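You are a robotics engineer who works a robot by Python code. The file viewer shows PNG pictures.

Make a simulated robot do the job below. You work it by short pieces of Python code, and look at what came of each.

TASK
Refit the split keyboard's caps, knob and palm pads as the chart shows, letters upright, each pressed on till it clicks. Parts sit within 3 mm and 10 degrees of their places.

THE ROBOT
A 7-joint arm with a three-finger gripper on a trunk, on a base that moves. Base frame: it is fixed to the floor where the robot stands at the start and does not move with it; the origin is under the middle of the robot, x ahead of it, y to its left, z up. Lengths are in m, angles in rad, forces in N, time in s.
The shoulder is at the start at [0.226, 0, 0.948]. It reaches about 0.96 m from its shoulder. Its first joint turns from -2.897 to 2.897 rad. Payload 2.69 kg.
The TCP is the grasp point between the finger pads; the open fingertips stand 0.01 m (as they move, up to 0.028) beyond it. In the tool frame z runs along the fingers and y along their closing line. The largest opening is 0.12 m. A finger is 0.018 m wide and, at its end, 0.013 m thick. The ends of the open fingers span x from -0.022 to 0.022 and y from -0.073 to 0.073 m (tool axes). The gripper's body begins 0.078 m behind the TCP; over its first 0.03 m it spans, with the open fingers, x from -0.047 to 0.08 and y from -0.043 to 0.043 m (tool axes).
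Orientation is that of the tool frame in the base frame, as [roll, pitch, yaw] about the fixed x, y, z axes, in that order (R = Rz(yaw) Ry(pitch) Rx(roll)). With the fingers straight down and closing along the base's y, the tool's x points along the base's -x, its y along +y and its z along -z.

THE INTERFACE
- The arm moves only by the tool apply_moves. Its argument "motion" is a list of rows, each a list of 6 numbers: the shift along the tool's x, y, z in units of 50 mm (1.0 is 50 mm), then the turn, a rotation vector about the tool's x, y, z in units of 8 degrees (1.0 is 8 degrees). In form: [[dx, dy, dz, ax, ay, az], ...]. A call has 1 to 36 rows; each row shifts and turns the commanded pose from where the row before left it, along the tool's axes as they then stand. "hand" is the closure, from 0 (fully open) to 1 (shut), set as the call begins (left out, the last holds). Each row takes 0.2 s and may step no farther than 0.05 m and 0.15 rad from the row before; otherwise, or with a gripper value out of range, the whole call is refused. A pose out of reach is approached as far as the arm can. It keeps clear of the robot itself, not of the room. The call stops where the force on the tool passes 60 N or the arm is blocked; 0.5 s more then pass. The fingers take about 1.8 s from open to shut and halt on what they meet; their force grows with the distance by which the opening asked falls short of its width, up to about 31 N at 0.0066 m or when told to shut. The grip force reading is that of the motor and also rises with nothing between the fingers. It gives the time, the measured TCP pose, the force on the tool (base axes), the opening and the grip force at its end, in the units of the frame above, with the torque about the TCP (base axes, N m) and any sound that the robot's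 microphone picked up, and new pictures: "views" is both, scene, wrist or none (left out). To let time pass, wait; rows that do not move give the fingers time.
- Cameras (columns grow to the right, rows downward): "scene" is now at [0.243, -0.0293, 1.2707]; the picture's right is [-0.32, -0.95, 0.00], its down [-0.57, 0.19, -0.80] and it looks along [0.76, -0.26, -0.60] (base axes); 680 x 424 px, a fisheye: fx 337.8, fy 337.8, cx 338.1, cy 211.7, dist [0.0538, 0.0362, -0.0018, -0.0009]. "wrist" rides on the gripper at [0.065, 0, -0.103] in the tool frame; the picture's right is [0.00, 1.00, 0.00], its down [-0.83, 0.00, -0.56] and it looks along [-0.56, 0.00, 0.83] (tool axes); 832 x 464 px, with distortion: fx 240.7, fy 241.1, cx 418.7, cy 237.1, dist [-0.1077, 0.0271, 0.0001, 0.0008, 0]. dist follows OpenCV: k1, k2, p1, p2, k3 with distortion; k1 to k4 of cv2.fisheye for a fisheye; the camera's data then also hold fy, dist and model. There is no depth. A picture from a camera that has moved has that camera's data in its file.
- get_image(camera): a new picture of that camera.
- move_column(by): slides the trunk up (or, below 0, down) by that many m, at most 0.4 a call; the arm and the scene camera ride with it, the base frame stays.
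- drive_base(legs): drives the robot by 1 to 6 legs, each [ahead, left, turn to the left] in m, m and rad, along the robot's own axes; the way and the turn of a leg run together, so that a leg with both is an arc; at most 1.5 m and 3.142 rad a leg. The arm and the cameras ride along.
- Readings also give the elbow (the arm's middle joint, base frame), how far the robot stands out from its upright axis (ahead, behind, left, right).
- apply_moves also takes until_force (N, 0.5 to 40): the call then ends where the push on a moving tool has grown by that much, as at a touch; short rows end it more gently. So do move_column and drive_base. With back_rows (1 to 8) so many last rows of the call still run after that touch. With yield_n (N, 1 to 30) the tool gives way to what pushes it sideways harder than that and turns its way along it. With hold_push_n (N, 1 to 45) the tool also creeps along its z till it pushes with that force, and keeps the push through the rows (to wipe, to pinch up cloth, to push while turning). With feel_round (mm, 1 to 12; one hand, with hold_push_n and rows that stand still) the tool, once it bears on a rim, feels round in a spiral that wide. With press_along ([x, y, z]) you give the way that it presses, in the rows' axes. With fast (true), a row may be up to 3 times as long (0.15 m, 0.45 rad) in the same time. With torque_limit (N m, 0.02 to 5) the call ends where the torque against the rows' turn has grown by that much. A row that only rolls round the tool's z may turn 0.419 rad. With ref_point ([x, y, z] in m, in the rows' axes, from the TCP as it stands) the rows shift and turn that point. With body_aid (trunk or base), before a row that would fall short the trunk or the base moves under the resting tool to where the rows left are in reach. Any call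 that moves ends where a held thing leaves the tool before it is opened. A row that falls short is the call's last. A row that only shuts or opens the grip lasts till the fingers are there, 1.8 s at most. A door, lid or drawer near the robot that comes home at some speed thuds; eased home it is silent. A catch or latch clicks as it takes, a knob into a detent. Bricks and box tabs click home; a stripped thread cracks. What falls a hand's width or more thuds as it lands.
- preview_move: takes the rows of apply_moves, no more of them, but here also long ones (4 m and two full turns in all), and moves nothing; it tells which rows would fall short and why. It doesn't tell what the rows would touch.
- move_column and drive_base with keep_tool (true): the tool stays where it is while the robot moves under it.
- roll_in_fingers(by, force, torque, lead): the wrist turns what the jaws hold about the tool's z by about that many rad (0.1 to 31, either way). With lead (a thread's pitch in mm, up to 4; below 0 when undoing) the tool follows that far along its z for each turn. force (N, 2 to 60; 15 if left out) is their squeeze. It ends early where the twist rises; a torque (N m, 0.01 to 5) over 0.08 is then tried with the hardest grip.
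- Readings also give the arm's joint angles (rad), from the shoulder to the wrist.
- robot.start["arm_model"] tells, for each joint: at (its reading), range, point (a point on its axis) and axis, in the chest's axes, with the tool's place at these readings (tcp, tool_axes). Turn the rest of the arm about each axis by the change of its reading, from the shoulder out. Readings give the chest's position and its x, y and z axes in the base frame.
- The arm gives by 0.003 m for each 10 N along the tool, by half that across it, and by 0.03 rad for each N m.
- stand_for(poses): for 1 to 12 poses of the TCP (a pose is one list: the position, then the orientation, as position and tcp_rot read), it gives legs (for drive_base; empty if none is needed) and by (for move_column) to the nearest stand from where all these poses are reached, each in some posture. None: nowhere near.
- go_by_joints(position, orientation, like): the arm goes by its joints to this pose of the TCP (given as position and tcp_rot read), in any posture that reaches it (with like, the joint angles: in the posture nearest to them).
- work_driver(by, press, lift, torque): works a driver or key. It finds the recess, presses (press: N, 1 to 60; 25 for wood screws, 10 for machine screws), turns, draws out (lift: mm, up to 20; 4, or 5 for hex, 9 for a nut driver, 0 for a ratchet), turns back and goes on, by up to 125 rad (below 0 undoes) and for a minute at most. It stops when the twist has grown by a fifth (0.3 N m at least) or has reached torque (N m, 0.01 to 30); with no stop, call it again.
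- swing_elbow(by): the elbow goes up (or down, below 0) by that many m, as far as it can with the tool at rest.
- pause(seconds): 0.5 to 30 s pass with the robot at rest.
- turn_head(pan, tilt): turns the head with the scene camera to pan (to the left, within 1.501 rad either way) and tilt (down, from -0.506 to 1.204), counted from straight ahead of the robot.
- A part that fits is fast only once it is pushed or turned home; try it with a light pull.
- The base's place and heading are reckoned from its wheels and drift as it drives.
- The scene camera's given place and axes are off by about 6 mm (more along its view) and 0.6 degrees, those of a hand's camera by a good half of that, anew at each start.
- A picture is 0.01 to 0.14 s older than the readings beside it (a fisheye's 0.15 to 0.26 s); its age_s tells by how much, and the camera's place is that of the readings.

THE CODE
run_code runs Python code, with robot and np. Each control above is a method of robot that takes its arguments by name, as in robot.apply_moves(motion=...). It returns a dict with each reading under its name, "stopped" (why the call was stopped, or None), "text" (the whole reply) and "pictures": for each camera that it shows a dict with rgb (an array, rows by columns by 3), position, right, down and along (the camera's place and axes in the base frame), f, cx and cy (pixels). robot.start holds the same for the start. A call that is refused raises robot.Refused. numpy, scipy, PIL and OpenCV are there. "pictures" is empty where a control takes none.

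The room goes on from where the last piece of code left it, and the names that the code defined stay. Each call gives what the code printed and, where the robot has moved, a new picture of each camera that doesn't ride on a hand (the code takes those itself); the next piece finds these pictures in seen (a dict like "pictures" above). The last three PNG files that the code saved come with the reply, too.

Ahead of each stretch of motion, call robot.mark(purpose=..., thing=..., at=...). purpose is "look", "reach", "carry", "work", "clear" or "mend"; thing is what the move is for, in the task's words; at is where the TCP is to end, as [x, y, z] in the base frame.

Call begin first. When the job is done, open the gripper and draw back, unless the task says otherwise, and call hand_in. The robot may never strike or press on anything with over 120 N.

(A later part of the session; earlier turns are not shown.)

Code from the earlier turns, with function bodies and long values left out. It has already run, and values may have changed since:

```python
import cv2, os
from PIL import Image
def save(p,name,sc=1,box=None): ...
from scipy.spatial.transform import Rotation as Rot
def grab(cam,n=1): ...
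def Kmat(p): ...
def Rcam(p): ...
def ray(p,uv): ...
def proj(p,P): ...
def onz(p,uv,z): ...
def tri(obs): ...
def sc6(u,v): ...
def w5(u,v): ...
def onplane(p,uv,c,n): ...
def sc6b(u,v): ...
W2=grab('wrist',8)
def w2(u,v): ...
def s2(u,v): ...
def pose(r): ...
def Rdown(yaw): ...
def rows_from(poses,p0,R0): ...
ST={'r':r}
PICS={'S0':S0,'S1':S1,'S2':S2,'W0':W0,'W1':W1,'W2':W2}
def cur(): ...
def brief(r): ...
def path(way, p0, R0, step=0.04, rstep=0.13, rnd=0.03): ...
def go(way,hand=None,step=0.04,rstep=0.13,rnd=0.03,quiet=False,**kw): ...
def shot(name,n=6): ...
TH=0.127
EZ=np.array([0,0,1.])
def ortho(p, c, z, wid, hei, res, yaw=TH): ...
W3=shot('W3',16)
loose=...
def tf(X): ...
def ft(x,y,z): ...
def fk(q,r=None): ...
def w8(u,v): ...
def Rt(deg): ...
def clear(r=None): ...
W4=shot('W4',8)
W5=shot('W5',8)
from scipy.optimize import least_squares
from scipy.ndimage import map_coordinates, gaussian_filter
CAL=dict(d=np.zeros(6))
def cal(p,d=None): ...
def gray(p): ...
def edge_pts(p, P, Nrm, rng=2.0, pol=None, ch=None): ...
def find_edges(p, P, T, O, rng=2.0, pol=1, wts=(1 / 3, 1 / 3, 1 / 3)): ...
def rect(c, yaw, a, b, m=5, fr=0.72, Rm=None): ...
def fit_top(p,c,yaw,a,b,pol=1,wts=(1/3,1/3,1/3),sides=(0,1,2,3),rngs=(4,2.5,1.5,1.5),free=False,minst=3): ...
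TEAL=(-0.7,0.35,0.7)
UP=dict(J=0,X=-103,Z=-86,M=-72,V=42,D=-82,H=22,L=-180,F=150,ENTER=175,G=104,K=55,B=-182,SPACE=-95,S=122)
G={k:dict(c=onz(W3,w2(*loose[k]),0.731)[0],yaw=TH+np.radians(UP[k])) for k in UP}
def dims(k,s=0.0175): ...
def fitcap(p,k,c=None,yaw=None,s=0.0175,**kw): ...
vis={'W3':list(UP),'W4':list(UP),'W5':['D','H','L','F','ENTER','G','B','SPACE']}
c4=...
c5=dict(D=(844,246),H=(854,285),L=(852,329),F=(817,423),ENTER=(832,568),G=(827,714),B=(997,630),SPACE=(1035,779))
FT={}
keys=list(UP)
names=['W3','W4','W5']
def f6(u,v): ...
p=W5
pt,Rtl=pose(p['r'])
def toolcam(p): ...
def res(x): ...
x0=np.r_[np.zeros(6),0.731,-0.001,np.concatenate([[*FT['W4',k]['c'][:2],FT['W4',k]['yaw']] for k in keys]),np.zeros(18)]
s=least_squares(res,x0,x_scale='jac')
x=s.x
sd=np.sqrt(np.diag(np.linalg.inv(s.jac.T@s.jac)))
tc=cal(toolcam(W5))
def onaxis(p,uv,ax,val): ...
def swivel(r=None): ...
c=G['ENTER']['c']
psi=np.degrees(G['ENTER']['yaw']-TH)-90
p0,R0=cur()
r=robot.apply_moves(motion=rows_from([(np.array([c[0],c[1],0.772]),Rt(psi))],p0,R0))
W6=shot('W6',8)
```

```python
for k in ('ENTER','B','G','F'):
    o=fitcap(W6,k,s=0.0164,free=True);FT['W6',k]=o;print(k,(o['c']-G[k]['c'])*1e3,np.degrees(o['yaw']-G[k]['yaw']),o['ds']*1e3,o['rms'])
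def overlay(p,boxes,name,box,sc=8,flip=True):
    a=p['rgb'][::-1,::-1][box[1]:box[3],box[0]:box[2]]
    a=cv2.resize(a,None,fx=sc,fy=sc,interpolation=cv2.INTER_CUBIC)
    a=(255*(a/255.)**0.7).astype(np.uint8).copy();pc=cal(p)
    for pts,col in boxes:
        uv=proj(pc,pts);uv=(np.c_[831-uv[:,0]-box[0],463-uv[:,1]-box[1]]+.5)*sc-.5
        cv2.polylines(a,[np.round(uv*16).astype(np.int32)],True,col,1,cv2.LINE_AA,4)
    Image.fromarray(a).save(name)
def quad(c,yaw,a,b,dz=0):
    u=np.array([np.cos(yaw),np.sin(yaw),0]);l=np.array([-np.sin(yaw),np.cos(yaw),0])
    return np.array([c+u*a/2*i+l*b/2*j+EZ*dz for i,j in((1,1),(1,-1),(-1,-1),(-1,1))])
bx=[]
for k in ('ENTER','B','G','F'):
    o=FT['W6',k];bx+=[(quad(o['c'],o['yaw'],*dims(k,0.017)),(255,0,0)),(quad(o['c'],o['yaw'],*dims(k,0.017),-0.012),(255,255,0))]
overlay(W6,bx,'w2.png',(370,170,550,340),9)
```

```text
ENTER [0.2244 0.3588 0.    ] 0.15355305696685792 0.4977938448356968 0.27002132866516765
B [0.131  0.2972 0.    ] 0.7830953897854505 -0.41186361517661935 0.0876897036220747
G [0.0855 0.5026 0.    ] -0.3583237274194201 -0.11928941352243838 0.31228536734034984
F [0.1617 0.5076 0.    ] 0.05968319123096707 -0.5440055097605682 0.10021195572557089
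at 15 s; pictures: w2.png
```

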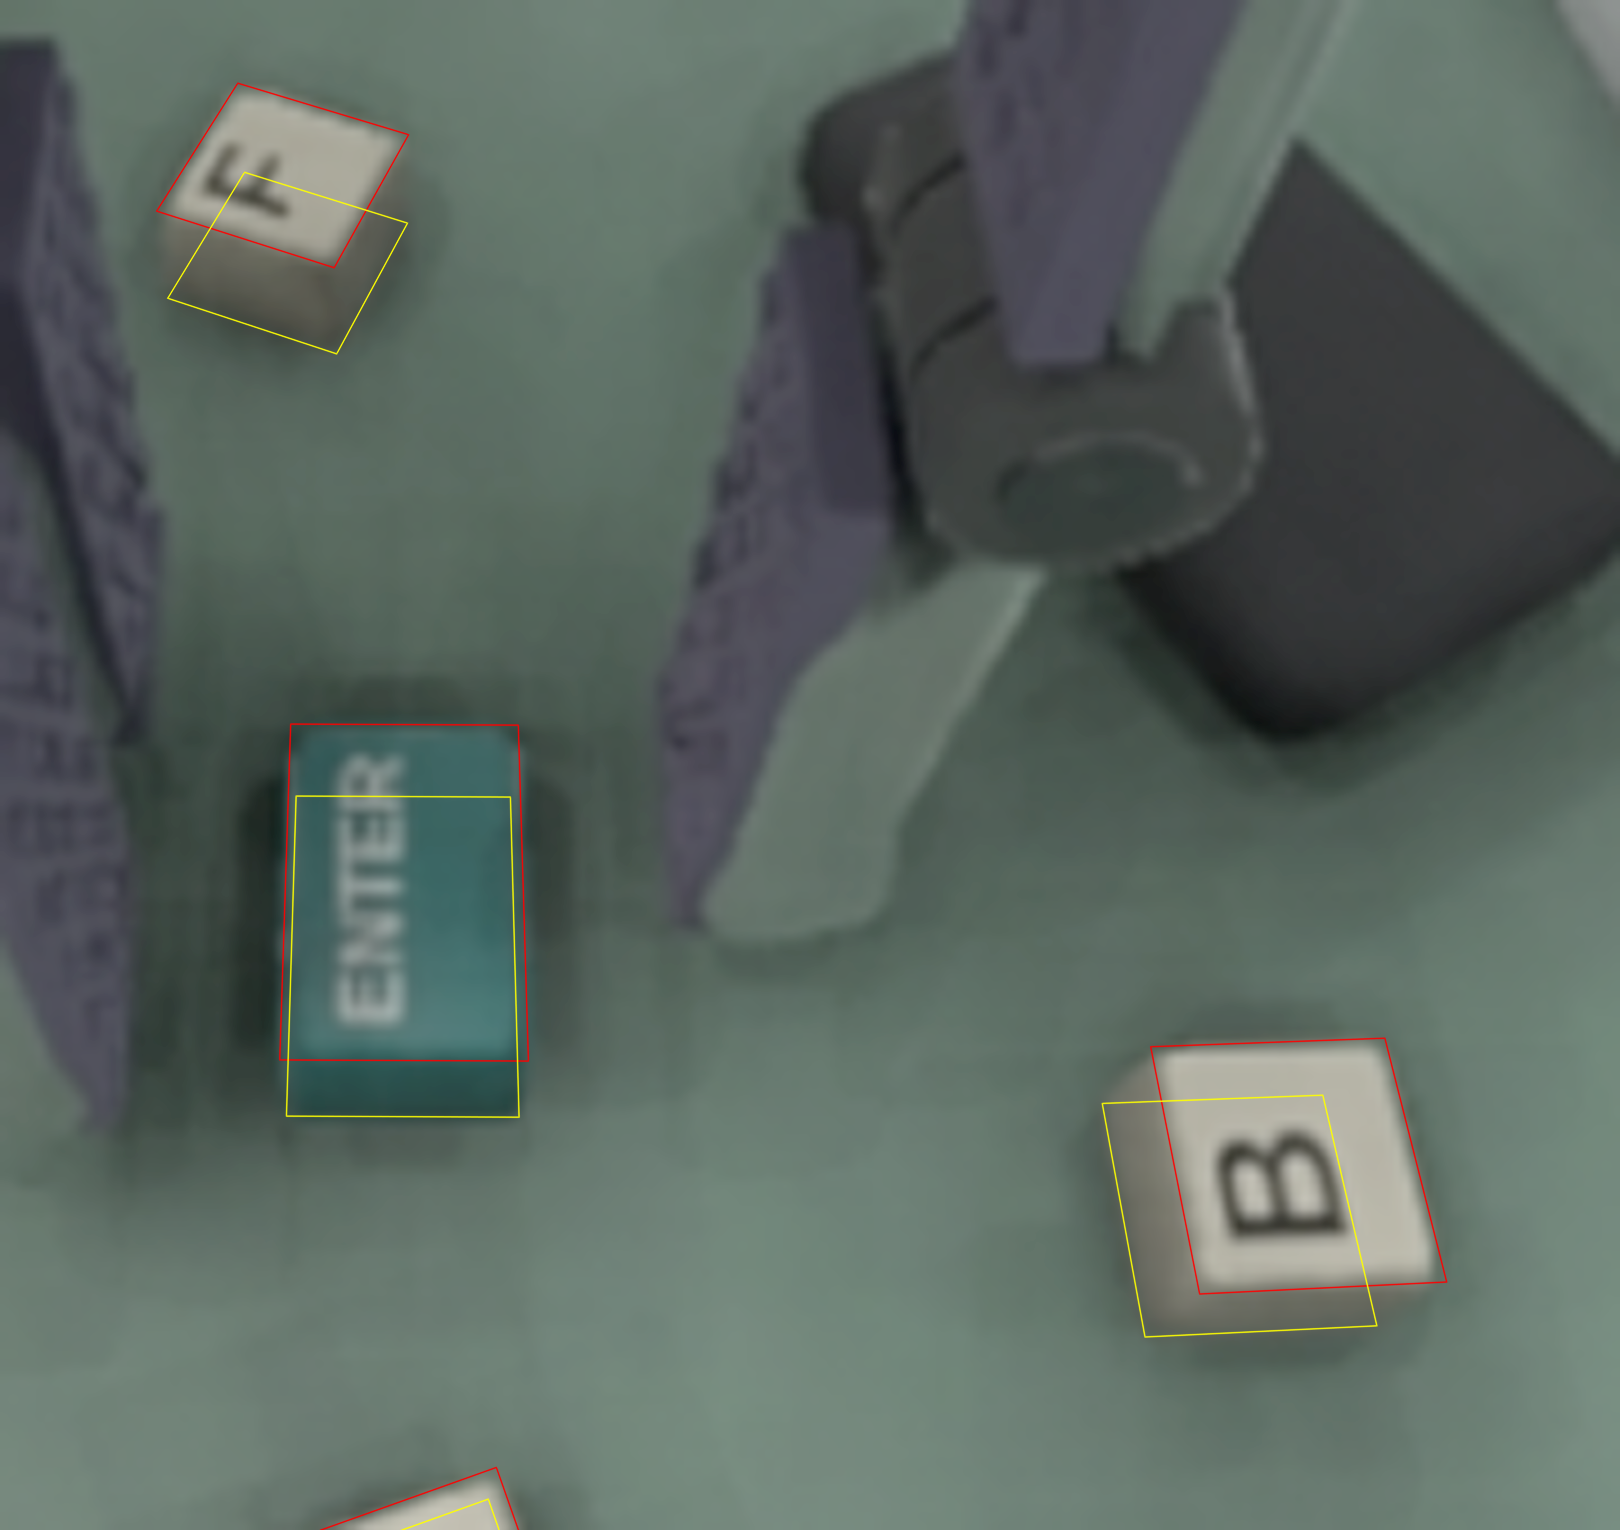

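```python
def rows(poses,**kw):
    p0,R0=cur();r=robot.apply_moves(motion=rows_from(poses,p0,R0),**kw);ST['r']=r
    if r['stopped']: print('STOPPED',r['stopped'])
    return r
def still(n=1,**kw):
    r=robot.apply_moves(motion=[[0.]*6]*n,**kw);ST['r']=r
    if r['stopped']: print('STOPPED',r['stopped'])
    return r
c=FT['W6','ENTER']['c']
r=rows([(np.array([c[0],c[1],0.7535]),Rt(psi))]);brief(r);clear();print(swivel(),(np.array(r['position'])-[c[0],c[1],0.7535])*1e3)
W7=shot('W7',6)
r=still(hand=0.89);brief(r);clear();print(swivel())
W8=shot('W8',6)
save(np.hstack([W7['rgb'][::-1,::-1][200:330,350:480],W8['rgb'][::-1,::-1][200:330,350:480]]),'w2.png',7)
```

```text
t 15.7 p [1.1685, -0.3383, 0.7544] rot [-3.141, 0.0, -1.576] F [-0.5, 0.0, -0.1] T [-0.02, 0.02, -0.02] w 0.0337 0.1 
  q [-0.237, 2.023, 2.417, 1.326, 0.794, 0.99, 1.056] el [0.8831, -0.2036, 1.1651] tr 0.003 
  tf tcp [ 0.828  -0.1185  0.7544] elbow [0.5617 0.0509 1.1658] wrist [ 0.828  -0.119   0.9894] forearm axis to chart edge 0.060
53.30734546750343 [0.1469 0.2379 0.9   ]
t 16.4 p [1.1677, -0.3388, 0.7535] rot [-3.141, 0.0, -1.576] F [-0.4, 0.2, -0.4] T [-0.04, 0.0, -0.01] w 0.0175 18.2 
  q [-0.237, 2.023, 2.419, 1.328, 0.794, 0.988, 1.054] el [0.8831, -0.2036, 1.1651] tr 0.003 ['mean force: [-0.12, -0.04, 0.0]']
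  tf tcp [ 0.8271 -0.1189  0.7535] elbow [0.562  0.0511 1.1656] wrist [ 0.8278 -0.1186  0.9883] forearm axis to chart edge 0.059
53.391688935992704
at 16 s; pictures: scene, w2.png
```

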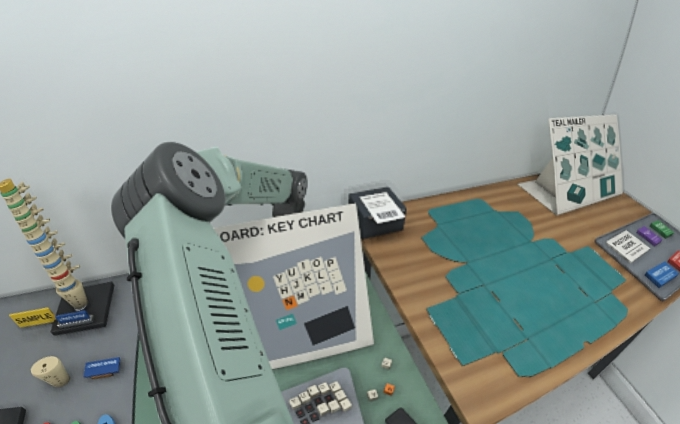

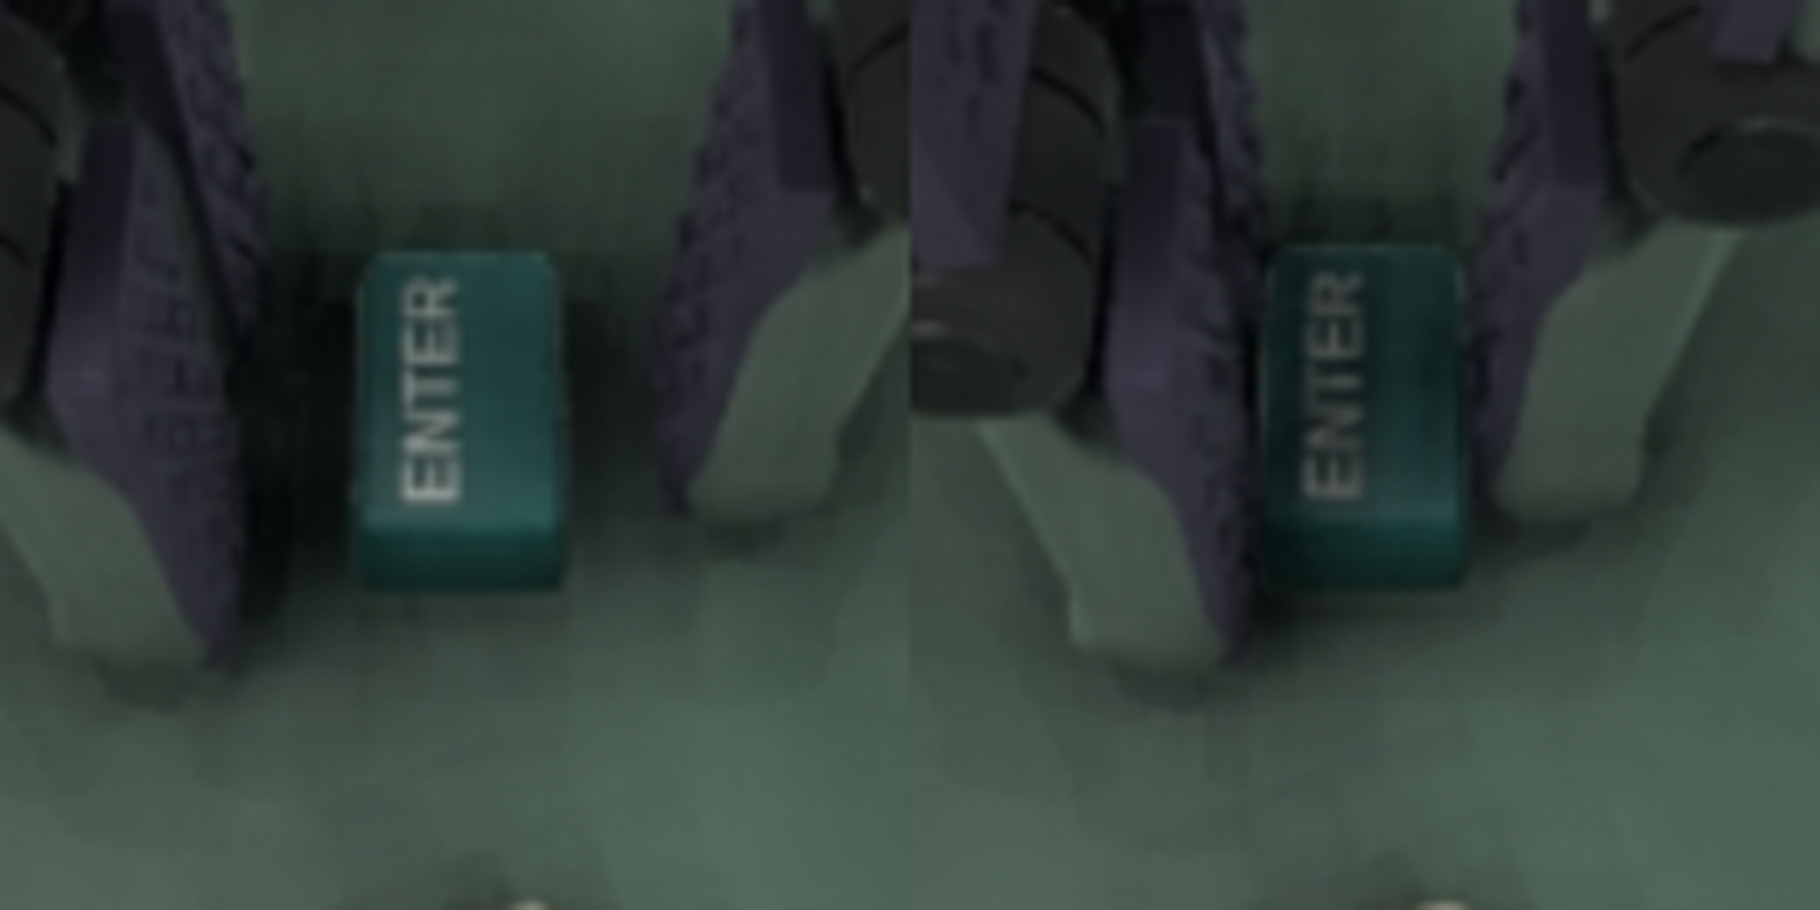

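```python
TGT=dict(A=(0.481,0.114),S=(0.485,0.094),D=(0.485,0.074),F=(0.478,0.056),G=(0.473,0.037),Z=(0.462,0.117),X=(0.466,0.097),C=(0.466,0.077),V=(0.459,0.059),B=(0.453,0.040),SPACE=(0.4246,0.030),padL=(0.402,0.095),H=(0.472,-0.043),J=(0.477,-0.061),K=(0.484,-0.080),L=(0.484,-0.099),N=(0.453,-0.046),M=(0.458,-0.064),ENTER=(0.424,-0.035),padR=(0.40,-0.098),knob=(0.492,-0.003))
def emu(sh,head,way):
    # emulate a stand with shoulder at sh (table frame), heading head deg
    J,_=fk(ST['r']['joint angles']);s0=J[1];h0=np.arctan2(ST['r']['chest axes'][0][1],ST['r']['chest axes'][0][0])
    Rz=Rot.from_euler('z',h0-TH-np.radians(head)).as_matrix();s=ft(sh[0],sh[1],s0[2])
    w=[(s0+Rz@(p-s),Rz@R) for p,R in way];p0,R0=cur()
    return robot.preview_move(motion=rows_from(w,p0,R0))['text']
for head in (0,15):
  for k,ps in (('ENTER',-80),('ENTER',100),('padL',-10),('S',80),('K',10)):
    t=TGT[k]
    way=[(ft(0.83,-0.2,1.04),Rt(83)),(ft(0.70,-0.15,1.04),Rt((83+ps)/2)),(ft(t[0],t[1],0.85),Rt(ps)),(ft(t[0],t[1],0.77),Rt(ps))]
    print(head,k,ps,emu((0.228,-0.25),head,way))
print(onz(W2,[w2(0,0)],0))
```

```text
0 ENTER -80 would fall short: row 3, 4 (row 3: joint 6, 7 at its end (1 is at the shoulder); short by 0.188 m and 0.768 rad; another posture of the arm reaches the last pose; with body_aid the robot looks for a place from which the rows are in reach)
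0 ENTER 100 every row is in reach
0 padL -10 would fall short: row 3, 4 (row 3: joint 6, 7 at its end (1 is at the shoulder); short by 0.059 m and 0.122 rad; another posture of the arm reaches the last pose; with body_aid the robot looks for a place from which the rows are in reach)
0 S 80 every row is in reach
0 K 10 every row is in reach
15 ENTER -80 would fall short: row 3, 4 (row 3: joint 6, 7 at its end (1 is at the shoulder); short by 0.187 m and 0.768 rad; another posture of the arm reaches the last pose; with body_aid the robot looks for a place from which the rows are in reach)
15 ENTER 100 every row is in reach
15 padL -10 would fall short: row 3, 4 (row 3: joint 6, 7 at its end (1 is at the shoulder); short by 0.059 m and 0.122 rad; another posture of the arm reaches the last pose; with body_aid the robot looks for a place from which the rows are in reach)
15 S 80 every row is in reach
15 K 10 every row is in reach
[[5.196  6.8447 0.    ]]
at 16 s; pictures: scene
```

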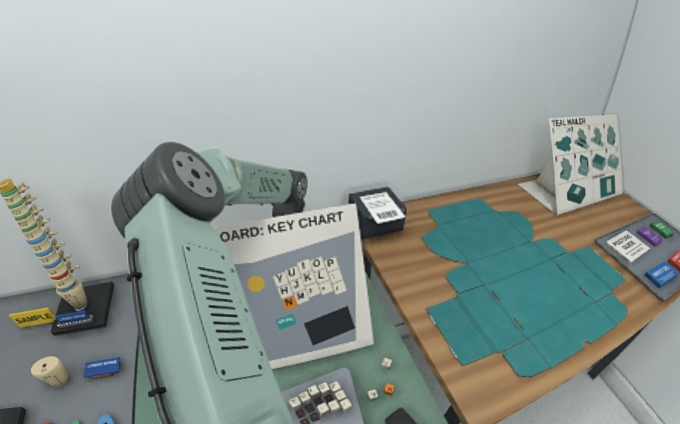

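```python
def prev(way,**kw):
    p0,R0=cur();rw=rows_from(path(way,p0,R0,**kw),p0,R0)
    t=robot.preview_move(motion=rw[:36])['text'];print(len(rw),t);return 'every row' in t
way=[(ft(0.828,-0.119,0.80),Rt(83)),(ft(0.822,-0.115,1.045),Rt(150)),(ft(0.70,-0.09,1.05),Rt(200)),(ft(0.58,-0.06,0.98),Rt(245))]
robot.mark(purpose='carry',thing='thumb cap ENTER',at=list(ft(0.424,-0.035,0.78)))
if prev(way):
    go(way);clear();print(swivel())
    W9=shot('W9',6)
    r=robot.drive_base(legs=[[0.0,-0.25,0.0]],keep_tool=True);ST['r']=r;brief(r);clear();print(r['robot x, y, heading'],swivel())
    W10=shot('W10',8)
    save(W10['rgb'][::-1,::-1],'w.png',2)
```

```text
24 every row is in reach
t 21.7 p [0.9142, -0.3141, 0.9791] rot [-3.139, -0.002, 1.26] F [0.6, 0.0, -0.1] T [-0.01, 0.0, -0.02] w 0.0175 17.3 
  q [-1.042, 1.955, 1.222, 2.169, 1.059, 1.627, -2.351] el [0.7228, -0.0122, 1.1776] tr 0.003 
  err mm [-0.9284 -2.4454 -0.9   ] deg [ 0.1545  0.1065 -0.0837]
  tf tcp [ 0.5788 -0.0623  0.9791] elbow [0.4266 0.2641 1.1781] wrist [ 0.5798 -0.0617  1.2136] forearm axis to chart edge 0.282
11.875190426447658
t 27.0 p [0.9152, -0.3088, 0.978] rot [-3.141, -0.002, 1.259] F [-0.9, 0.5, 0.1] T [0.01, 0.0, 0.04] w 0.0175 17.7 
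  q [-1.546, 1.752, 1.18, 2.033, 1.225, 1.831, -1.71] el [0.5893, -0.1897, 1.1107] tr 0.004 
  tf tcp [ 0.5804 -0.0572  0.978 ] elbow [0.2743 0.1034 1.1108] wrist [ 0.5813 -0.0576  1.2143] forearm axis to chart edge 0.281
[0.3656, -0.567, 0.119] -2.779264156076576
at 27 s; pictures: scene, w.png
```

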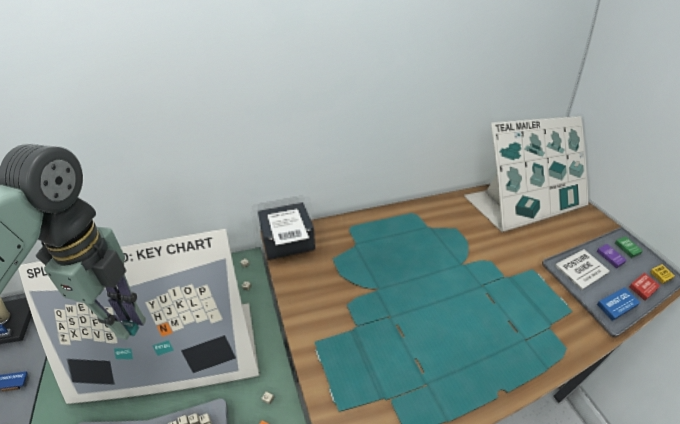

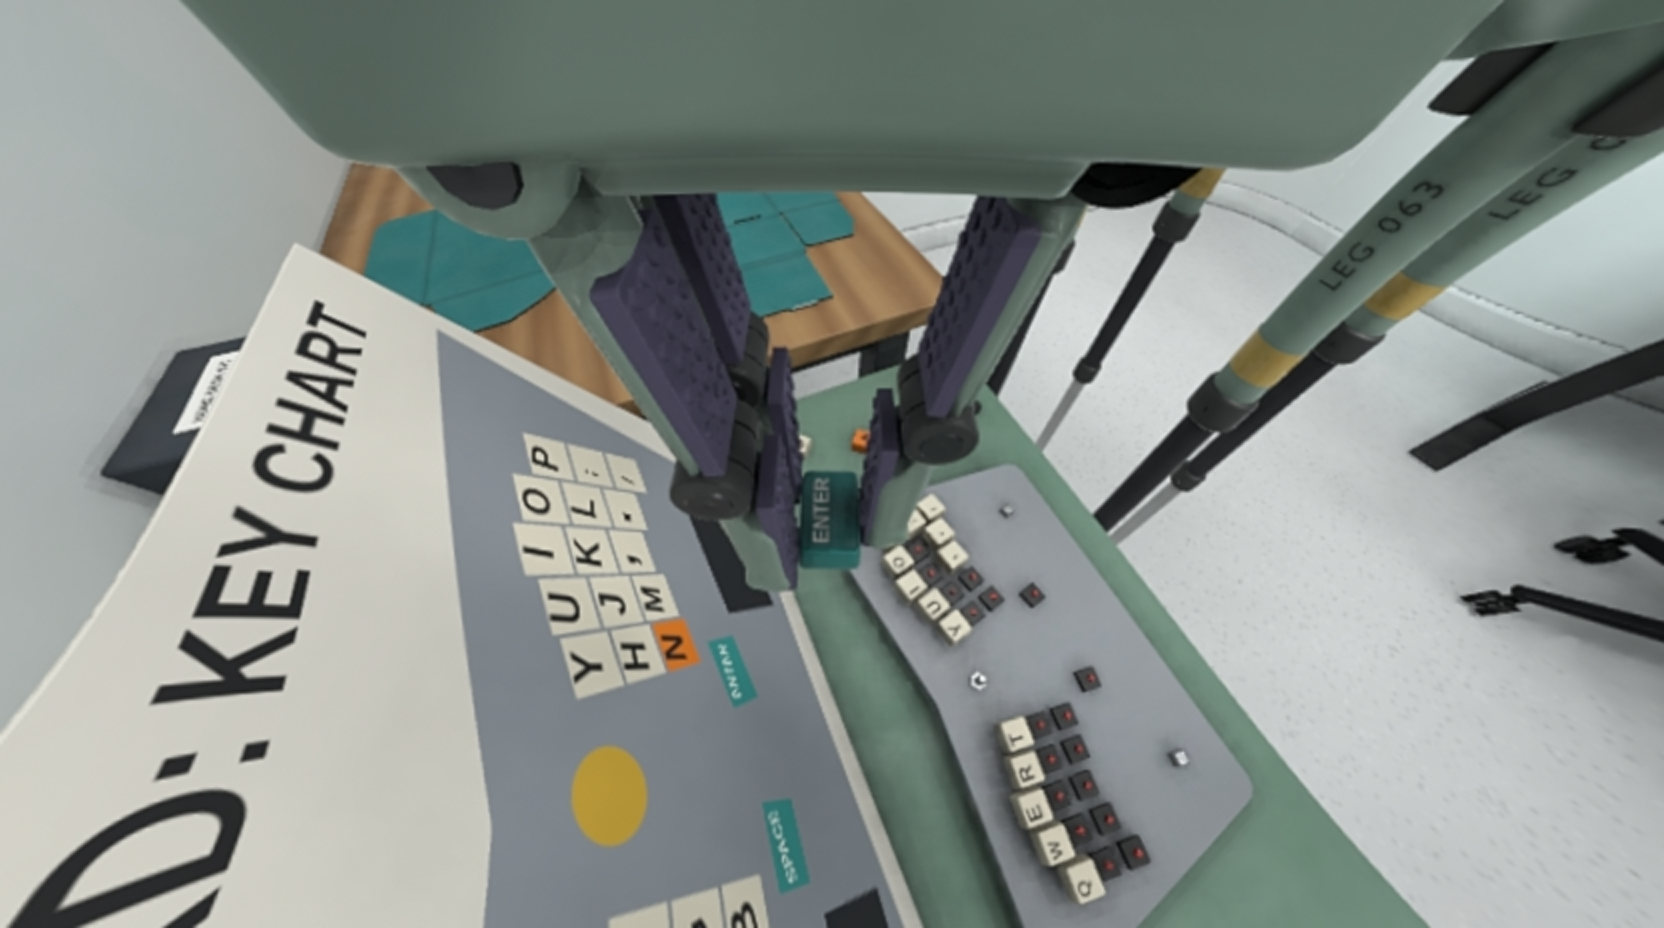

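```python
print(tf(onz(cal(W10),[w2(1032,594),w2(1088,678),w2(978,681)],0.745)))
J,_=fk(ST['r']['joint angles']);print('shoulder',tf(J[1]))
way=[(ft(0.43,-0.035,0.83),Rt(279))]
if prev(way):
    go(way);clear();print(swivel())
    W11=shot('W11',8)
    save(W11['rgb'][::-1,::-1],'w.png',2)
    save(W11['rgb'][::-1,::-1],'w2.png',6,(250,200,520,464))
```

```text
[[ 0.429  -0.0314  0.745 ]
 [ 0.4296  0.0332  0.745 ]
 [ 0.4979  0.0003  0.745 ]]
shoulder [ 0.2293 -0.2469  1.0328]
7 every row is in reach
t 28.9 p [0.7643, -0.3048, 0.831] rot [3.141, -0.001, 1.853] F [-0.2, -0.6, 0.8] T [-0.01, -0.04, 0.02] w 0.0175 17.6 
  q [-2.079, 1.642, 1.473, 2.501, 1.452, 1.571, -2.164] el [0.4091, -0.2324, 1.0621] tr 0.004 
  err mm [1.13   1.0548 1.    ] deg [ 0.0645 -0.0166 -0.1075]
  tf tcp [ 0.4313 -0.0341  0.831 ] elbow [0.0889 0.0849 1.0621] wrist [ 0.4301 -0.0354  1.0668] forearm axis to chart edge 0.323
2.129374636459749
at 29 s; pictures: scene, w.png, w2.png
```

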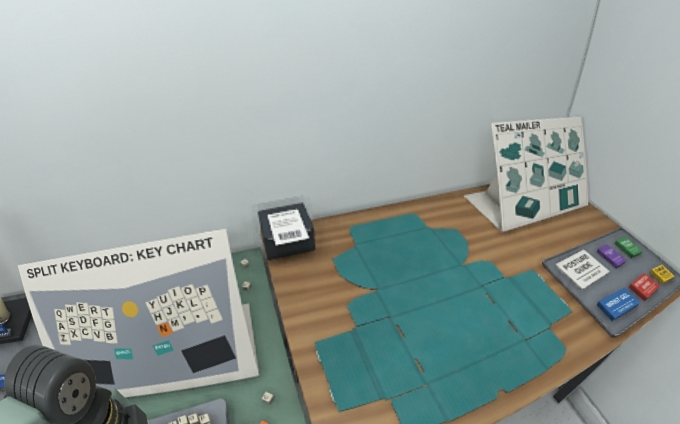

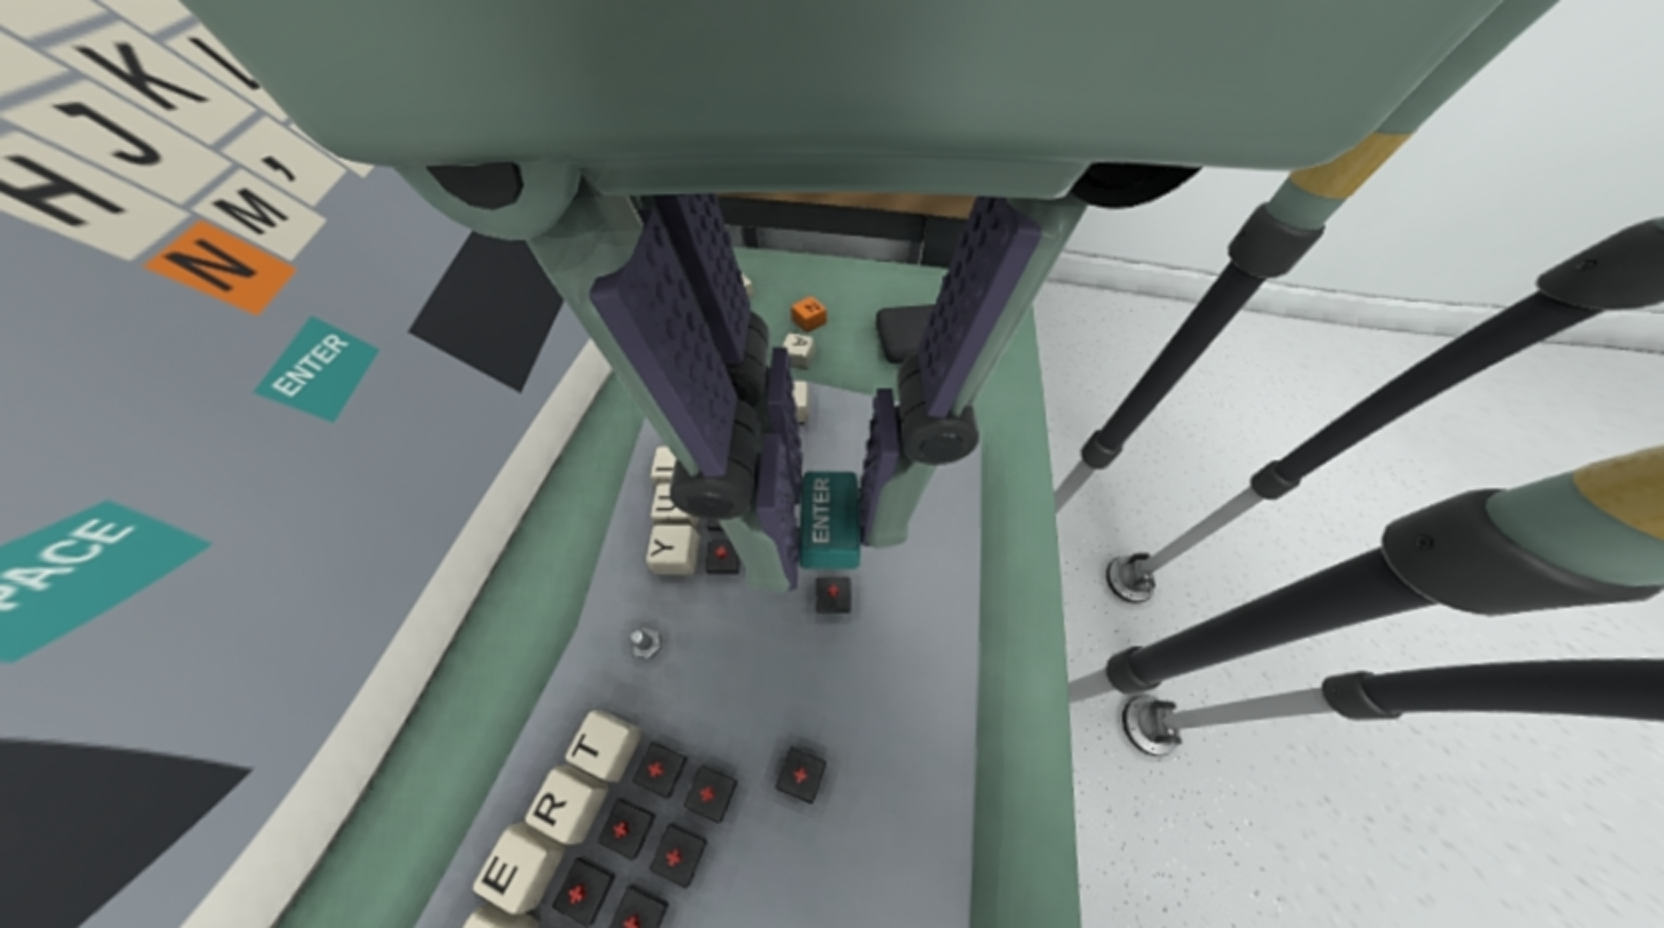

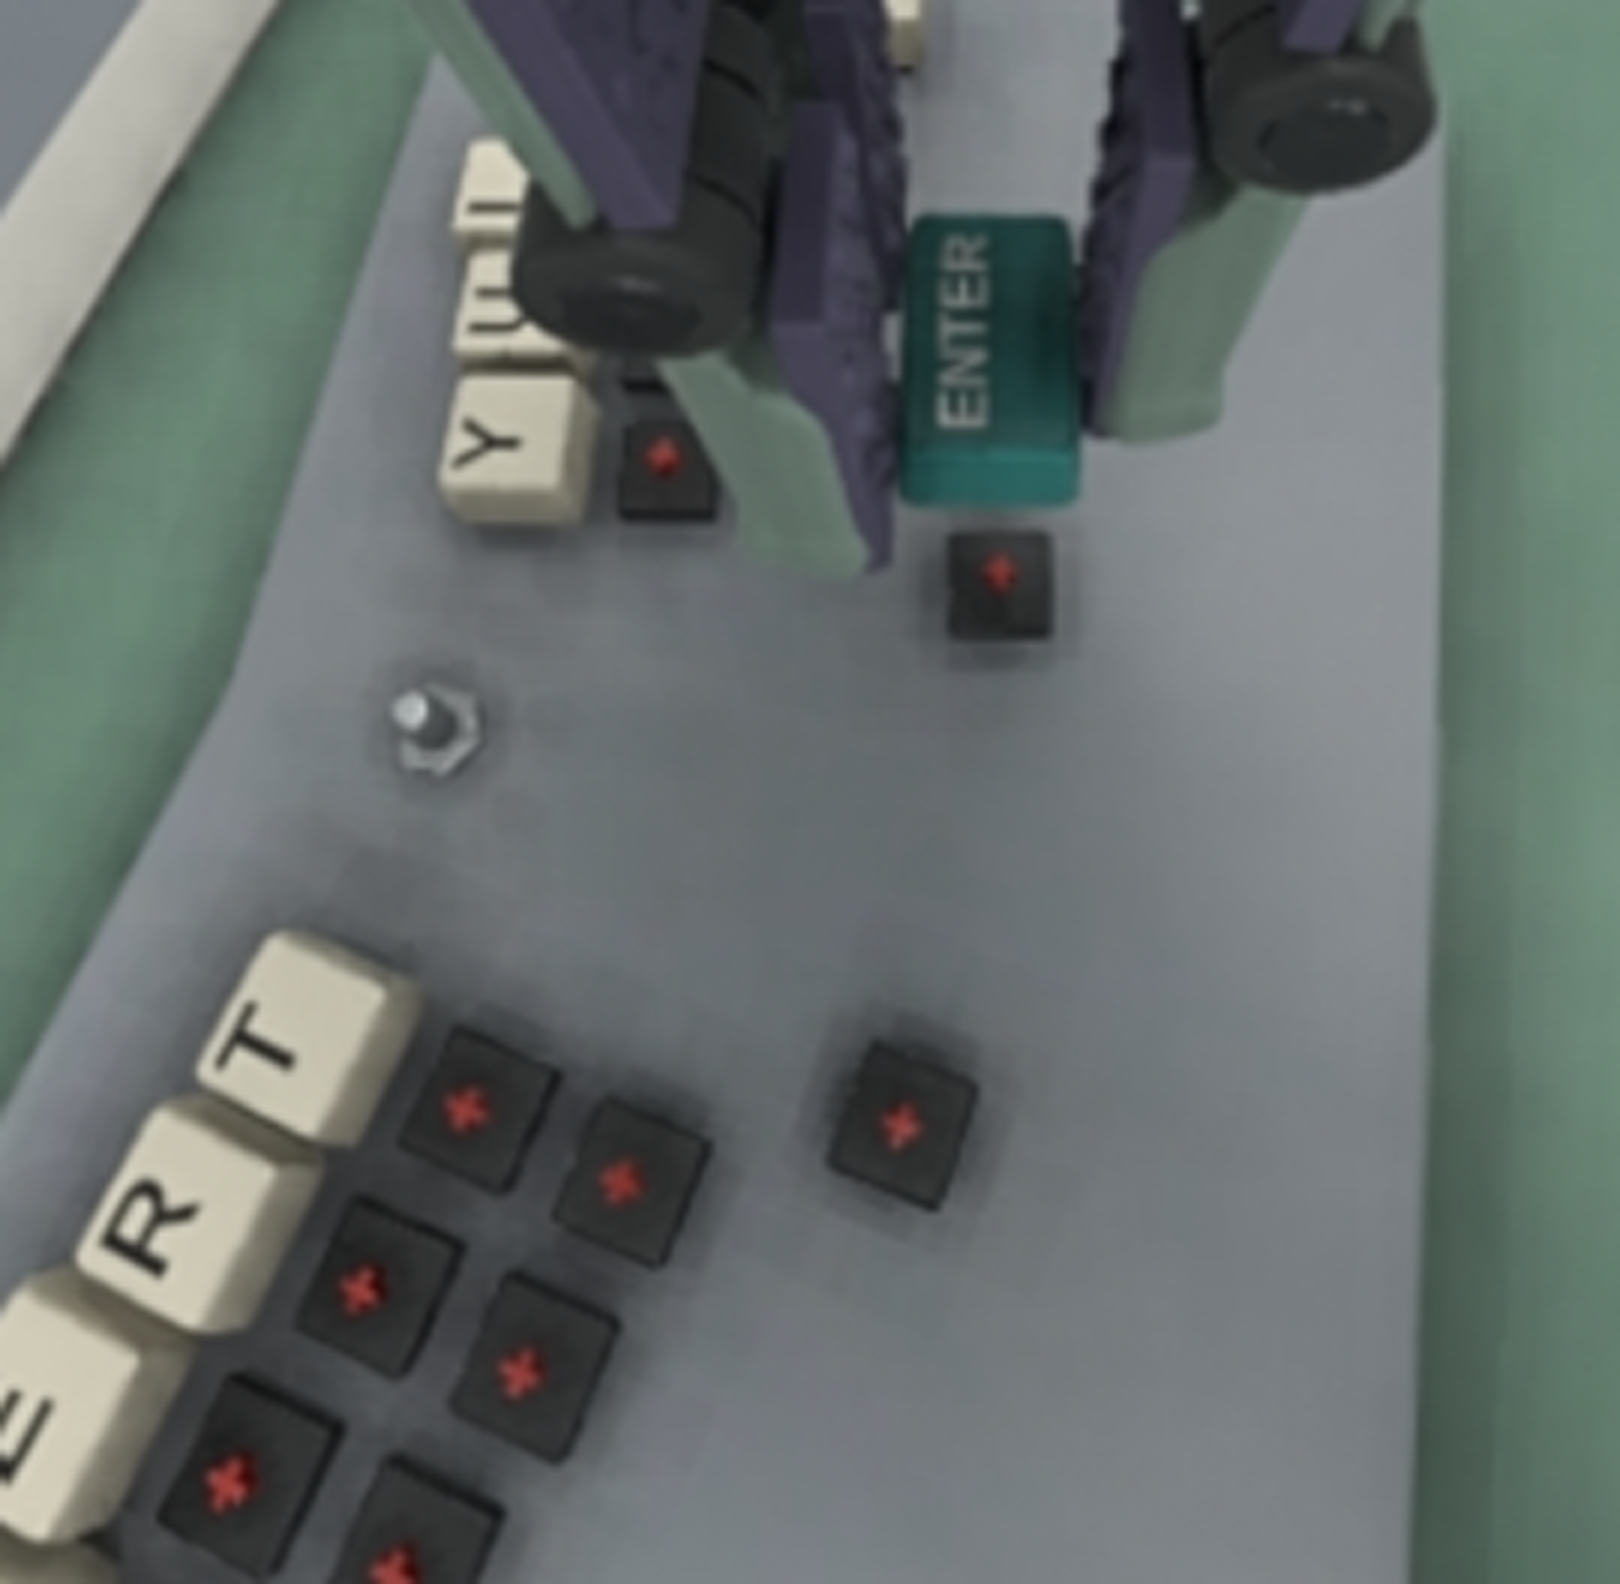

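```python
STEMS=list('ASDFGZXCVB')+['SPACE']+list('HJKLNM')+['ENTER']
COL={}
for row,(l,rr) in enumerate((('QWERT','POIUY'),('ASDFG',';LKJH'),('ZXCVB','/.,MN'))):
    for j in range(5): COL[l[j]]=(1,j,row);COL[rr[j]]=(-1,j,row)
# layout: al, u0,l0 (G position), pitch col, pitch row, stagger0..3, thumb u,l, z stem, z top, cap size
LAY=np.array([np.radians(9),0.0,0.040,0.019,0.019,-0.004,0.003,0.006,0.003,-0.047,0.0,0.744,0.753,0.0162])
KB=np.array([*ft(0.477,0.0,0)[:2],TH])
def key(k,lay=None,kb=None,z=None):
    lay=LAY if lay is None else lay;kb=KB if kb is None else kb
    if k in COL: s,j,row=COL[k];u=np.r_[lay[5:9],0][j]+(1-row)*lay[4];l=(4-j)*lay[3]
    else: s=1 if k=='SPACE' else -1;u,l=lay[9],lay[10]
    a=-s*lay[0];x=u*np.cos(a)-s*l*np.sin(a);y=s*lay[2]+u*np.sin(a)+s*l*np.cos(a)
    c,sn=np.cos(kb[2]),np.sin(kb[2])
    return np.array([kb[0]+c*x-sn*y,kb[1]+sn*x+c*y,lay[12] if z is None else z]),kb[2]+a
def red(p,X,rad=0.0042):
    pc=cal(p);uv=proj(pc,X)[0];R=rad*p['f']/((X-pc['position'])@pc['along'])+1
    a=p['rgb'].astype(float);w=a[...,0]-(a[...,1]+a[...,2])/2
    for it in range(4):
        u0,v0=int(round(uv[0])),int(round(uv[1]));h=int(R)+2
        if u0<h or v0<h or u0>831-h or v0>463-h: return None
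        V,U=np.mgrid[v0-h:v0+h+1,u0-h:u0+h+1];W=w[V,U];m=np.hypot(U-uv[0],V-uv[1])<R
        if W[m].max()<14: return None
        W=np.clip(W-0.3*W[m].max(),0,None)*m;uv=np.array([(W*U).sum(),(W*V).sum()])/W.sum()
    return uv
m10=dict(A=(1108,866),S=(1079,831),D=(1060,797),F=(1051,759),G=(1041,725),Z=(1137,853),X=(1109,819),C=(1087,786),V=(1077,749),B=(1066,716),SPACE=(1090,679),H=(973,613),J=(953,591),K=(931,574),L=(919,548),N=(993,598),M=(972,578),ENTER=(1033,595))
for k,v in m10.items():
    X=onz(cal(W10),w2(*v),0.744)[0];uv=red(W10,X);X=onz(cal(W10),uv,0.744)[0];print(k,tf(X),(X-key(k,z=0.744)[0])*1e3)
```

```text
A [0.4851 0.1198 0.744 ] [-0.3806  4.1261  0.    ]
S [0.4891 0.0988 0.744 ] [-0.1098  2.9561  0.    ]
D [0.4895 0.0788 0.744 ] [0.3517 2.2233 0.    ]
F [0.4816 0.0603 0.744 ] [-1.6163  1.7964  0.    ]
G [0.4759 0.041  0.744 ] [-1.248   0.8523  0.    ]
Z [0.4655 0.1236 0.744 ] [-1.2818  4.7993  0.    ]
X [0.4697 0.103  0.744 ] [-0.9603  4.0724  0.    ]
C [0.47   0.0827 0.744 ] [-0.5119  3.0661  0.    ]
V [0.462  0.0639 0.744 ] [-2.5099  2.3278  0.    ]
B [0.4564 0.0449 0.744 ] [-2.0211  1.7184  0.    ]
SPACE [0.427  0.0339 0.744 ] [ -1.8447 -13.7795   0.    ]
H [ 0.4748 -0.0404  0.744 ] [-2.0893 -0.6532  0.    ]
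J [ 0.4799 -0.0592  0.744 ] [-2.8835 -1.2999  0.    ]
K [ 0.4868 -0.078   0.744 ] [-1.873  -1.6463  0.    ]
L [ 0.4863 -0.0984  0.744 ] [-2.2069 -2.847   0.    ]
N [ 0.4551 -0.0433  0.744 ] [-3.0291 -0.6897  0.    ]
M [ 0.4603 -0.0623  0.744 ] [-3.7431 -1.534   0.    ]
ENTER [ 0.426  -0.0312  0.744 ] [-6.6231 15.3912  0.    ]
at 29 s; pictures: none, as the robot has not moved
```

```python
LAY[3:5]=0.02;LAY[9]=-0.048;LAY[10]=-0.015;LAY[0]=np.radians(9.5);LAY[2]=0.0405;KB[:2]=ft(0.4755,0.0003,0)[:2]
FITTED=set('QWERTYUIOP;,./')
def hidden(p,X,w=None,held=True):
    # is the world point hidden by fingers / held cap / body in this picture?
    pt,Rl=pose(p['r']);c=Rl.T@(cal(p)['position']-pt);x=(np.atleast_2d(X)-pt)@Rl
    w=p['r']['grip_width'];zt=0.027 if w<0.06 else 0.011
    bx=[((-.024,w/2-.001,-.03),(.024,w/2+.016,zt+.001)),((-.011,-w/2-.016,-.03),(.011,-w/2+.001,zt+.001)),((-.026,w/2,-.1),(.026,w/2+.026,zt-.035)),((-.013,-w/2-.026,-.1),(.013,-w/2,zt-.035)),((-.03,-.05,-.15),(.03,.05,-.075))]
    if p.get('held'): h=p['held'];bx.append(((-h-.001,-w/2,.02),(h+.001,w/2,.037)))
    d=x-c;out=np.zeros(len(x),bool)
    for lo,hi in bx:
        t0=(np.array(lo)-c)/d;t1=(np.array(hi)-c)/d
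        a=np.minimum(t0,t1).max(1);b=np.maximum(t0,t1).min(1);out|=(a<b)&(a<1)&(b>0)
    uv=proj(cal(p),X);out|=(uv[:,0]<6)|(uv[:,0]>825)|(uv[:,1]<6)|(uv[:,1]>457)
    return out
def capped(p,X,skip=None):
    # hidden behind a fitted cap?
    c=cal(p)['position'];X=np.atleast_2d(X);out=np.zeros(len(X),bool)
    for k in p.get('fitted',FITTED):
        if k==skip: continue
        cc,y=key(k);Rz=Rot.from_euler('z',y).as_matrix();o=(c-cc)@Rz;d=(X-c)@Rz;b=0.0138 if len(k)>1 else 0.009
        t0=(np.array([-.009,-b,-.012])-o)/d;t1=(np.array([.009,b,0])-o)/d
        out|=(np.minimum(t0,t1).max(1)<np.maximum(t0,t1).min(1))&(np.minimum(t0,t1).max(1)<1)
    return out
def observe(p,kb,lay=None,rng=1.5,zmax=0.2):
    lay=LAY if lay is None else lay;ob=[]
    fitted=p.get('fitted',FITTED)
    for k in STEMS:
        if k in fitted: continue
        X=key(k,lay,kb,lay[11])[0];ring=X+np.array([[0,0,0],[.003,0,0],[-.003,0,0],[0,.003,0],[0,-.003,0],[0,0,-.003]])
        if hidden(p,ring).any() or capped(p,ring).any(): continue
        uv=red(p,X)
        if uv is not None: ob.append(('s',k,uv))
    for k in fitted:
        if len(k)>1 or k=='N': continue
        c,y=key(k,lay,kb);P,T,O,sd=rect(c,y,lay[13],lay[13],5,0.65)
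        ok=~(hidden(p,P+O*0.001)|hidden(p,P-O*0.001))
        if ok.sum()<4: continue
        m,n,st=find_edges(p,P,T,O,rng);ok&=st>4
        if ok.sum()>=4: ob.append(('c',k,m,n,ok))
    return ob
def obres(pc,ob,kb,lay):
    out=[]
    for o in ob:
        if o[0]=='s': out.append((proj(pc,key(o[1],lay,kb,lay[11])[0])[0]-o[2])/0.2)
        else:
            c,y=key(o[1],lay,kb);P=rect(c,y,lay[13],lay[13],5,0.65)[0];out.append(((proj(pc,P)-o[2])*o[3]).sum(1)[o[4]]/0.4)
    return np.concatenate(out)
for p in (W2,W9,W10,W11): p['fitted']=set(FITTED)
W2['r']={k:v for k,v in dict(position=[0.896,-0.447,1.1081],tcp_rot=[-3.141,0.001,-3.023],grip_width=0.1198).items()}
for p in (W9,W10,W11): p['held']=0.0135
def bundle(nms,grp,KBs,rng,calfree=False):
    global LAY
    obs=[observe(PICS[n],KBs[g],rng=rng) for n,g in zip(nms,grp)];ng=len(KBs);d0=CAL['d'].copy()
    def res(x):
        lay=x[:14];kbs=x[14:14+3*ng].reshape(-1,3);d=x[14+3*ng:20+3*ng];E=x[20+3*ng:].reshape(-1,6)
        out=[(d-d0)/np.array([.001,.002,.002,.0015,.004,.005])*(1 if calfree else 100),E[:,:3].ravel()/0.0004,E[:,3:].ravel()/0.0015]
        for j,n in enumerate(nms): out.append(obres(cal(PICS[n],d+E[j]),obs[j],kbs[grp[j]],lay))
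        return np.concatenate(out)
    x0=np.r_[LAY,np.ravel(KBs),d0,np.zeros(6*len(nms))]
    s=least_squares(res,x0,x_scale='jac',loss='soft_l1',f_scale=1.5);x=s.x
    LAY=x[:14].copy();KBs=x[14:14+3*ng].reshape(-1,3).copy()
    print('rms',np.sqrt(np.mean(s.fun**2)),[len(o) for o in obs],'\nlay',np.degrees(LAY[0]),LAY[2:]*1e3,'\n',[(tf(np.r_[k[:2],0])[:2],round(np.degrees(k[2]-TH),2)) for k in KBs],'\nd',x[14+3*ng:20+3*ng]*1e3,'\nE',x[20+3*ng:].reshape(-1,6)*1e3)
    return KBs,x[14+3*ng:20+3*ng],obs
KBs=np.array([KB,KB])
for rng in (3,2,1.5):
    KBs,d,obs=bundle(['W9','W10','W11'],[1,0,0],KBs,rng);KB=KBs[0].copy()
def show_kb(p,name,box,sc=6,kb=None,extra=[]):
    bx=[]
    for k in list(COL)+['SPACE','ENTER']:
        c,y=key(k,None,kb)
        if k in p.get('fitted',FITTED): bx.append((quad(c,y,*dims(k,LAY[13])),(255,0,0)))
        else: bx.append((quad(key(k,None,kb,LAY[11])[0],y,.004,.004),(0,255,0)))
    overlay(p,bx+extra,name,box,sc)
show_kb(W11,'w2.png',(230,200,520,464))
```

```text
rms 1.7636953204421444 [28, 28, 11] 
lay 9.516354995868692 [ 40.4358  19.8232  19.3733  -5.6858   2.2178   6.0448   2.1661 -45.9533 -15.7435 744.6317 751.2002  16.4164] 
 [(array([0.4774, 0.0006]), np.float64(-0.44)), (array([0.4755, 0.0026]), np.float64(-0.59))] 
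d [ 2.2049  1.0803  0.6896 -3.3291  0.6444  0.256 ] 
E [[-0.0001  0.0308 -0.0463  2.8144  0.5177  0.3356]
 [ 0.0054  0.0441  0.072   5.1927  6.6654 -4.1974]
 [ 0.0386 -0.0666 -0.0198  6.5559 -2.6487  4.612 ]]
rms 1.5428645896915447 [29, 28, 11] 
lay 9.45561526236856 [ 40.3324  19.8288  19.2086  -5.5621   2.3739   6.3121   2.213  -45.9588 -15.6546 745.1678 751.1994  16.4601] 
 [(array([ 0.4777, -0.    ]), np.float64(-0.53)), (array([0.4761, 0.0037]), np.float64(-0.56))] 
d [ 2.2049  1.0802  0.6895 -3.3292  0.6445  0.2557] 
E [[ 0.0003 -0.0578  0.0874  6.1051  0.4341  0.28  ]
 [ 0.1606  0.0781  0.1037  3.327   6.2577 -2.1575]
 [-0.06   -0.0748 -0.2439  1.3323 -2.1767  1.8185]]
rms 0.9986109977127803 [30, 28, 11] 
lay 9.5635169427577 [ 40.074   19.6463  19.1004  -5.5403   2.3763   6.2862   2.1891 -45.9018 -15.7689 747.713  753.8162  16.1779] 
 [(array([0.4779, 0.    ]), np.float64(-0.7)), (array([0.4762, 0.0021]), np.float64(-0.55))] 
d [ 2.2049  1.0802  0.6895 -3.3294  0.6448  0.2561] 
E [[-0.0003  0.0665 -0.1007  1.316   0.1124  0.072 ]
 [ 0.1596 -0.0668  0.3182  1.1938  3.0236 -0.3127]
 [-0.0705 -0.0565 -0.2372  0.9393 -0.4825  0.8007]]
at 29 s; pictures: w2.png
```

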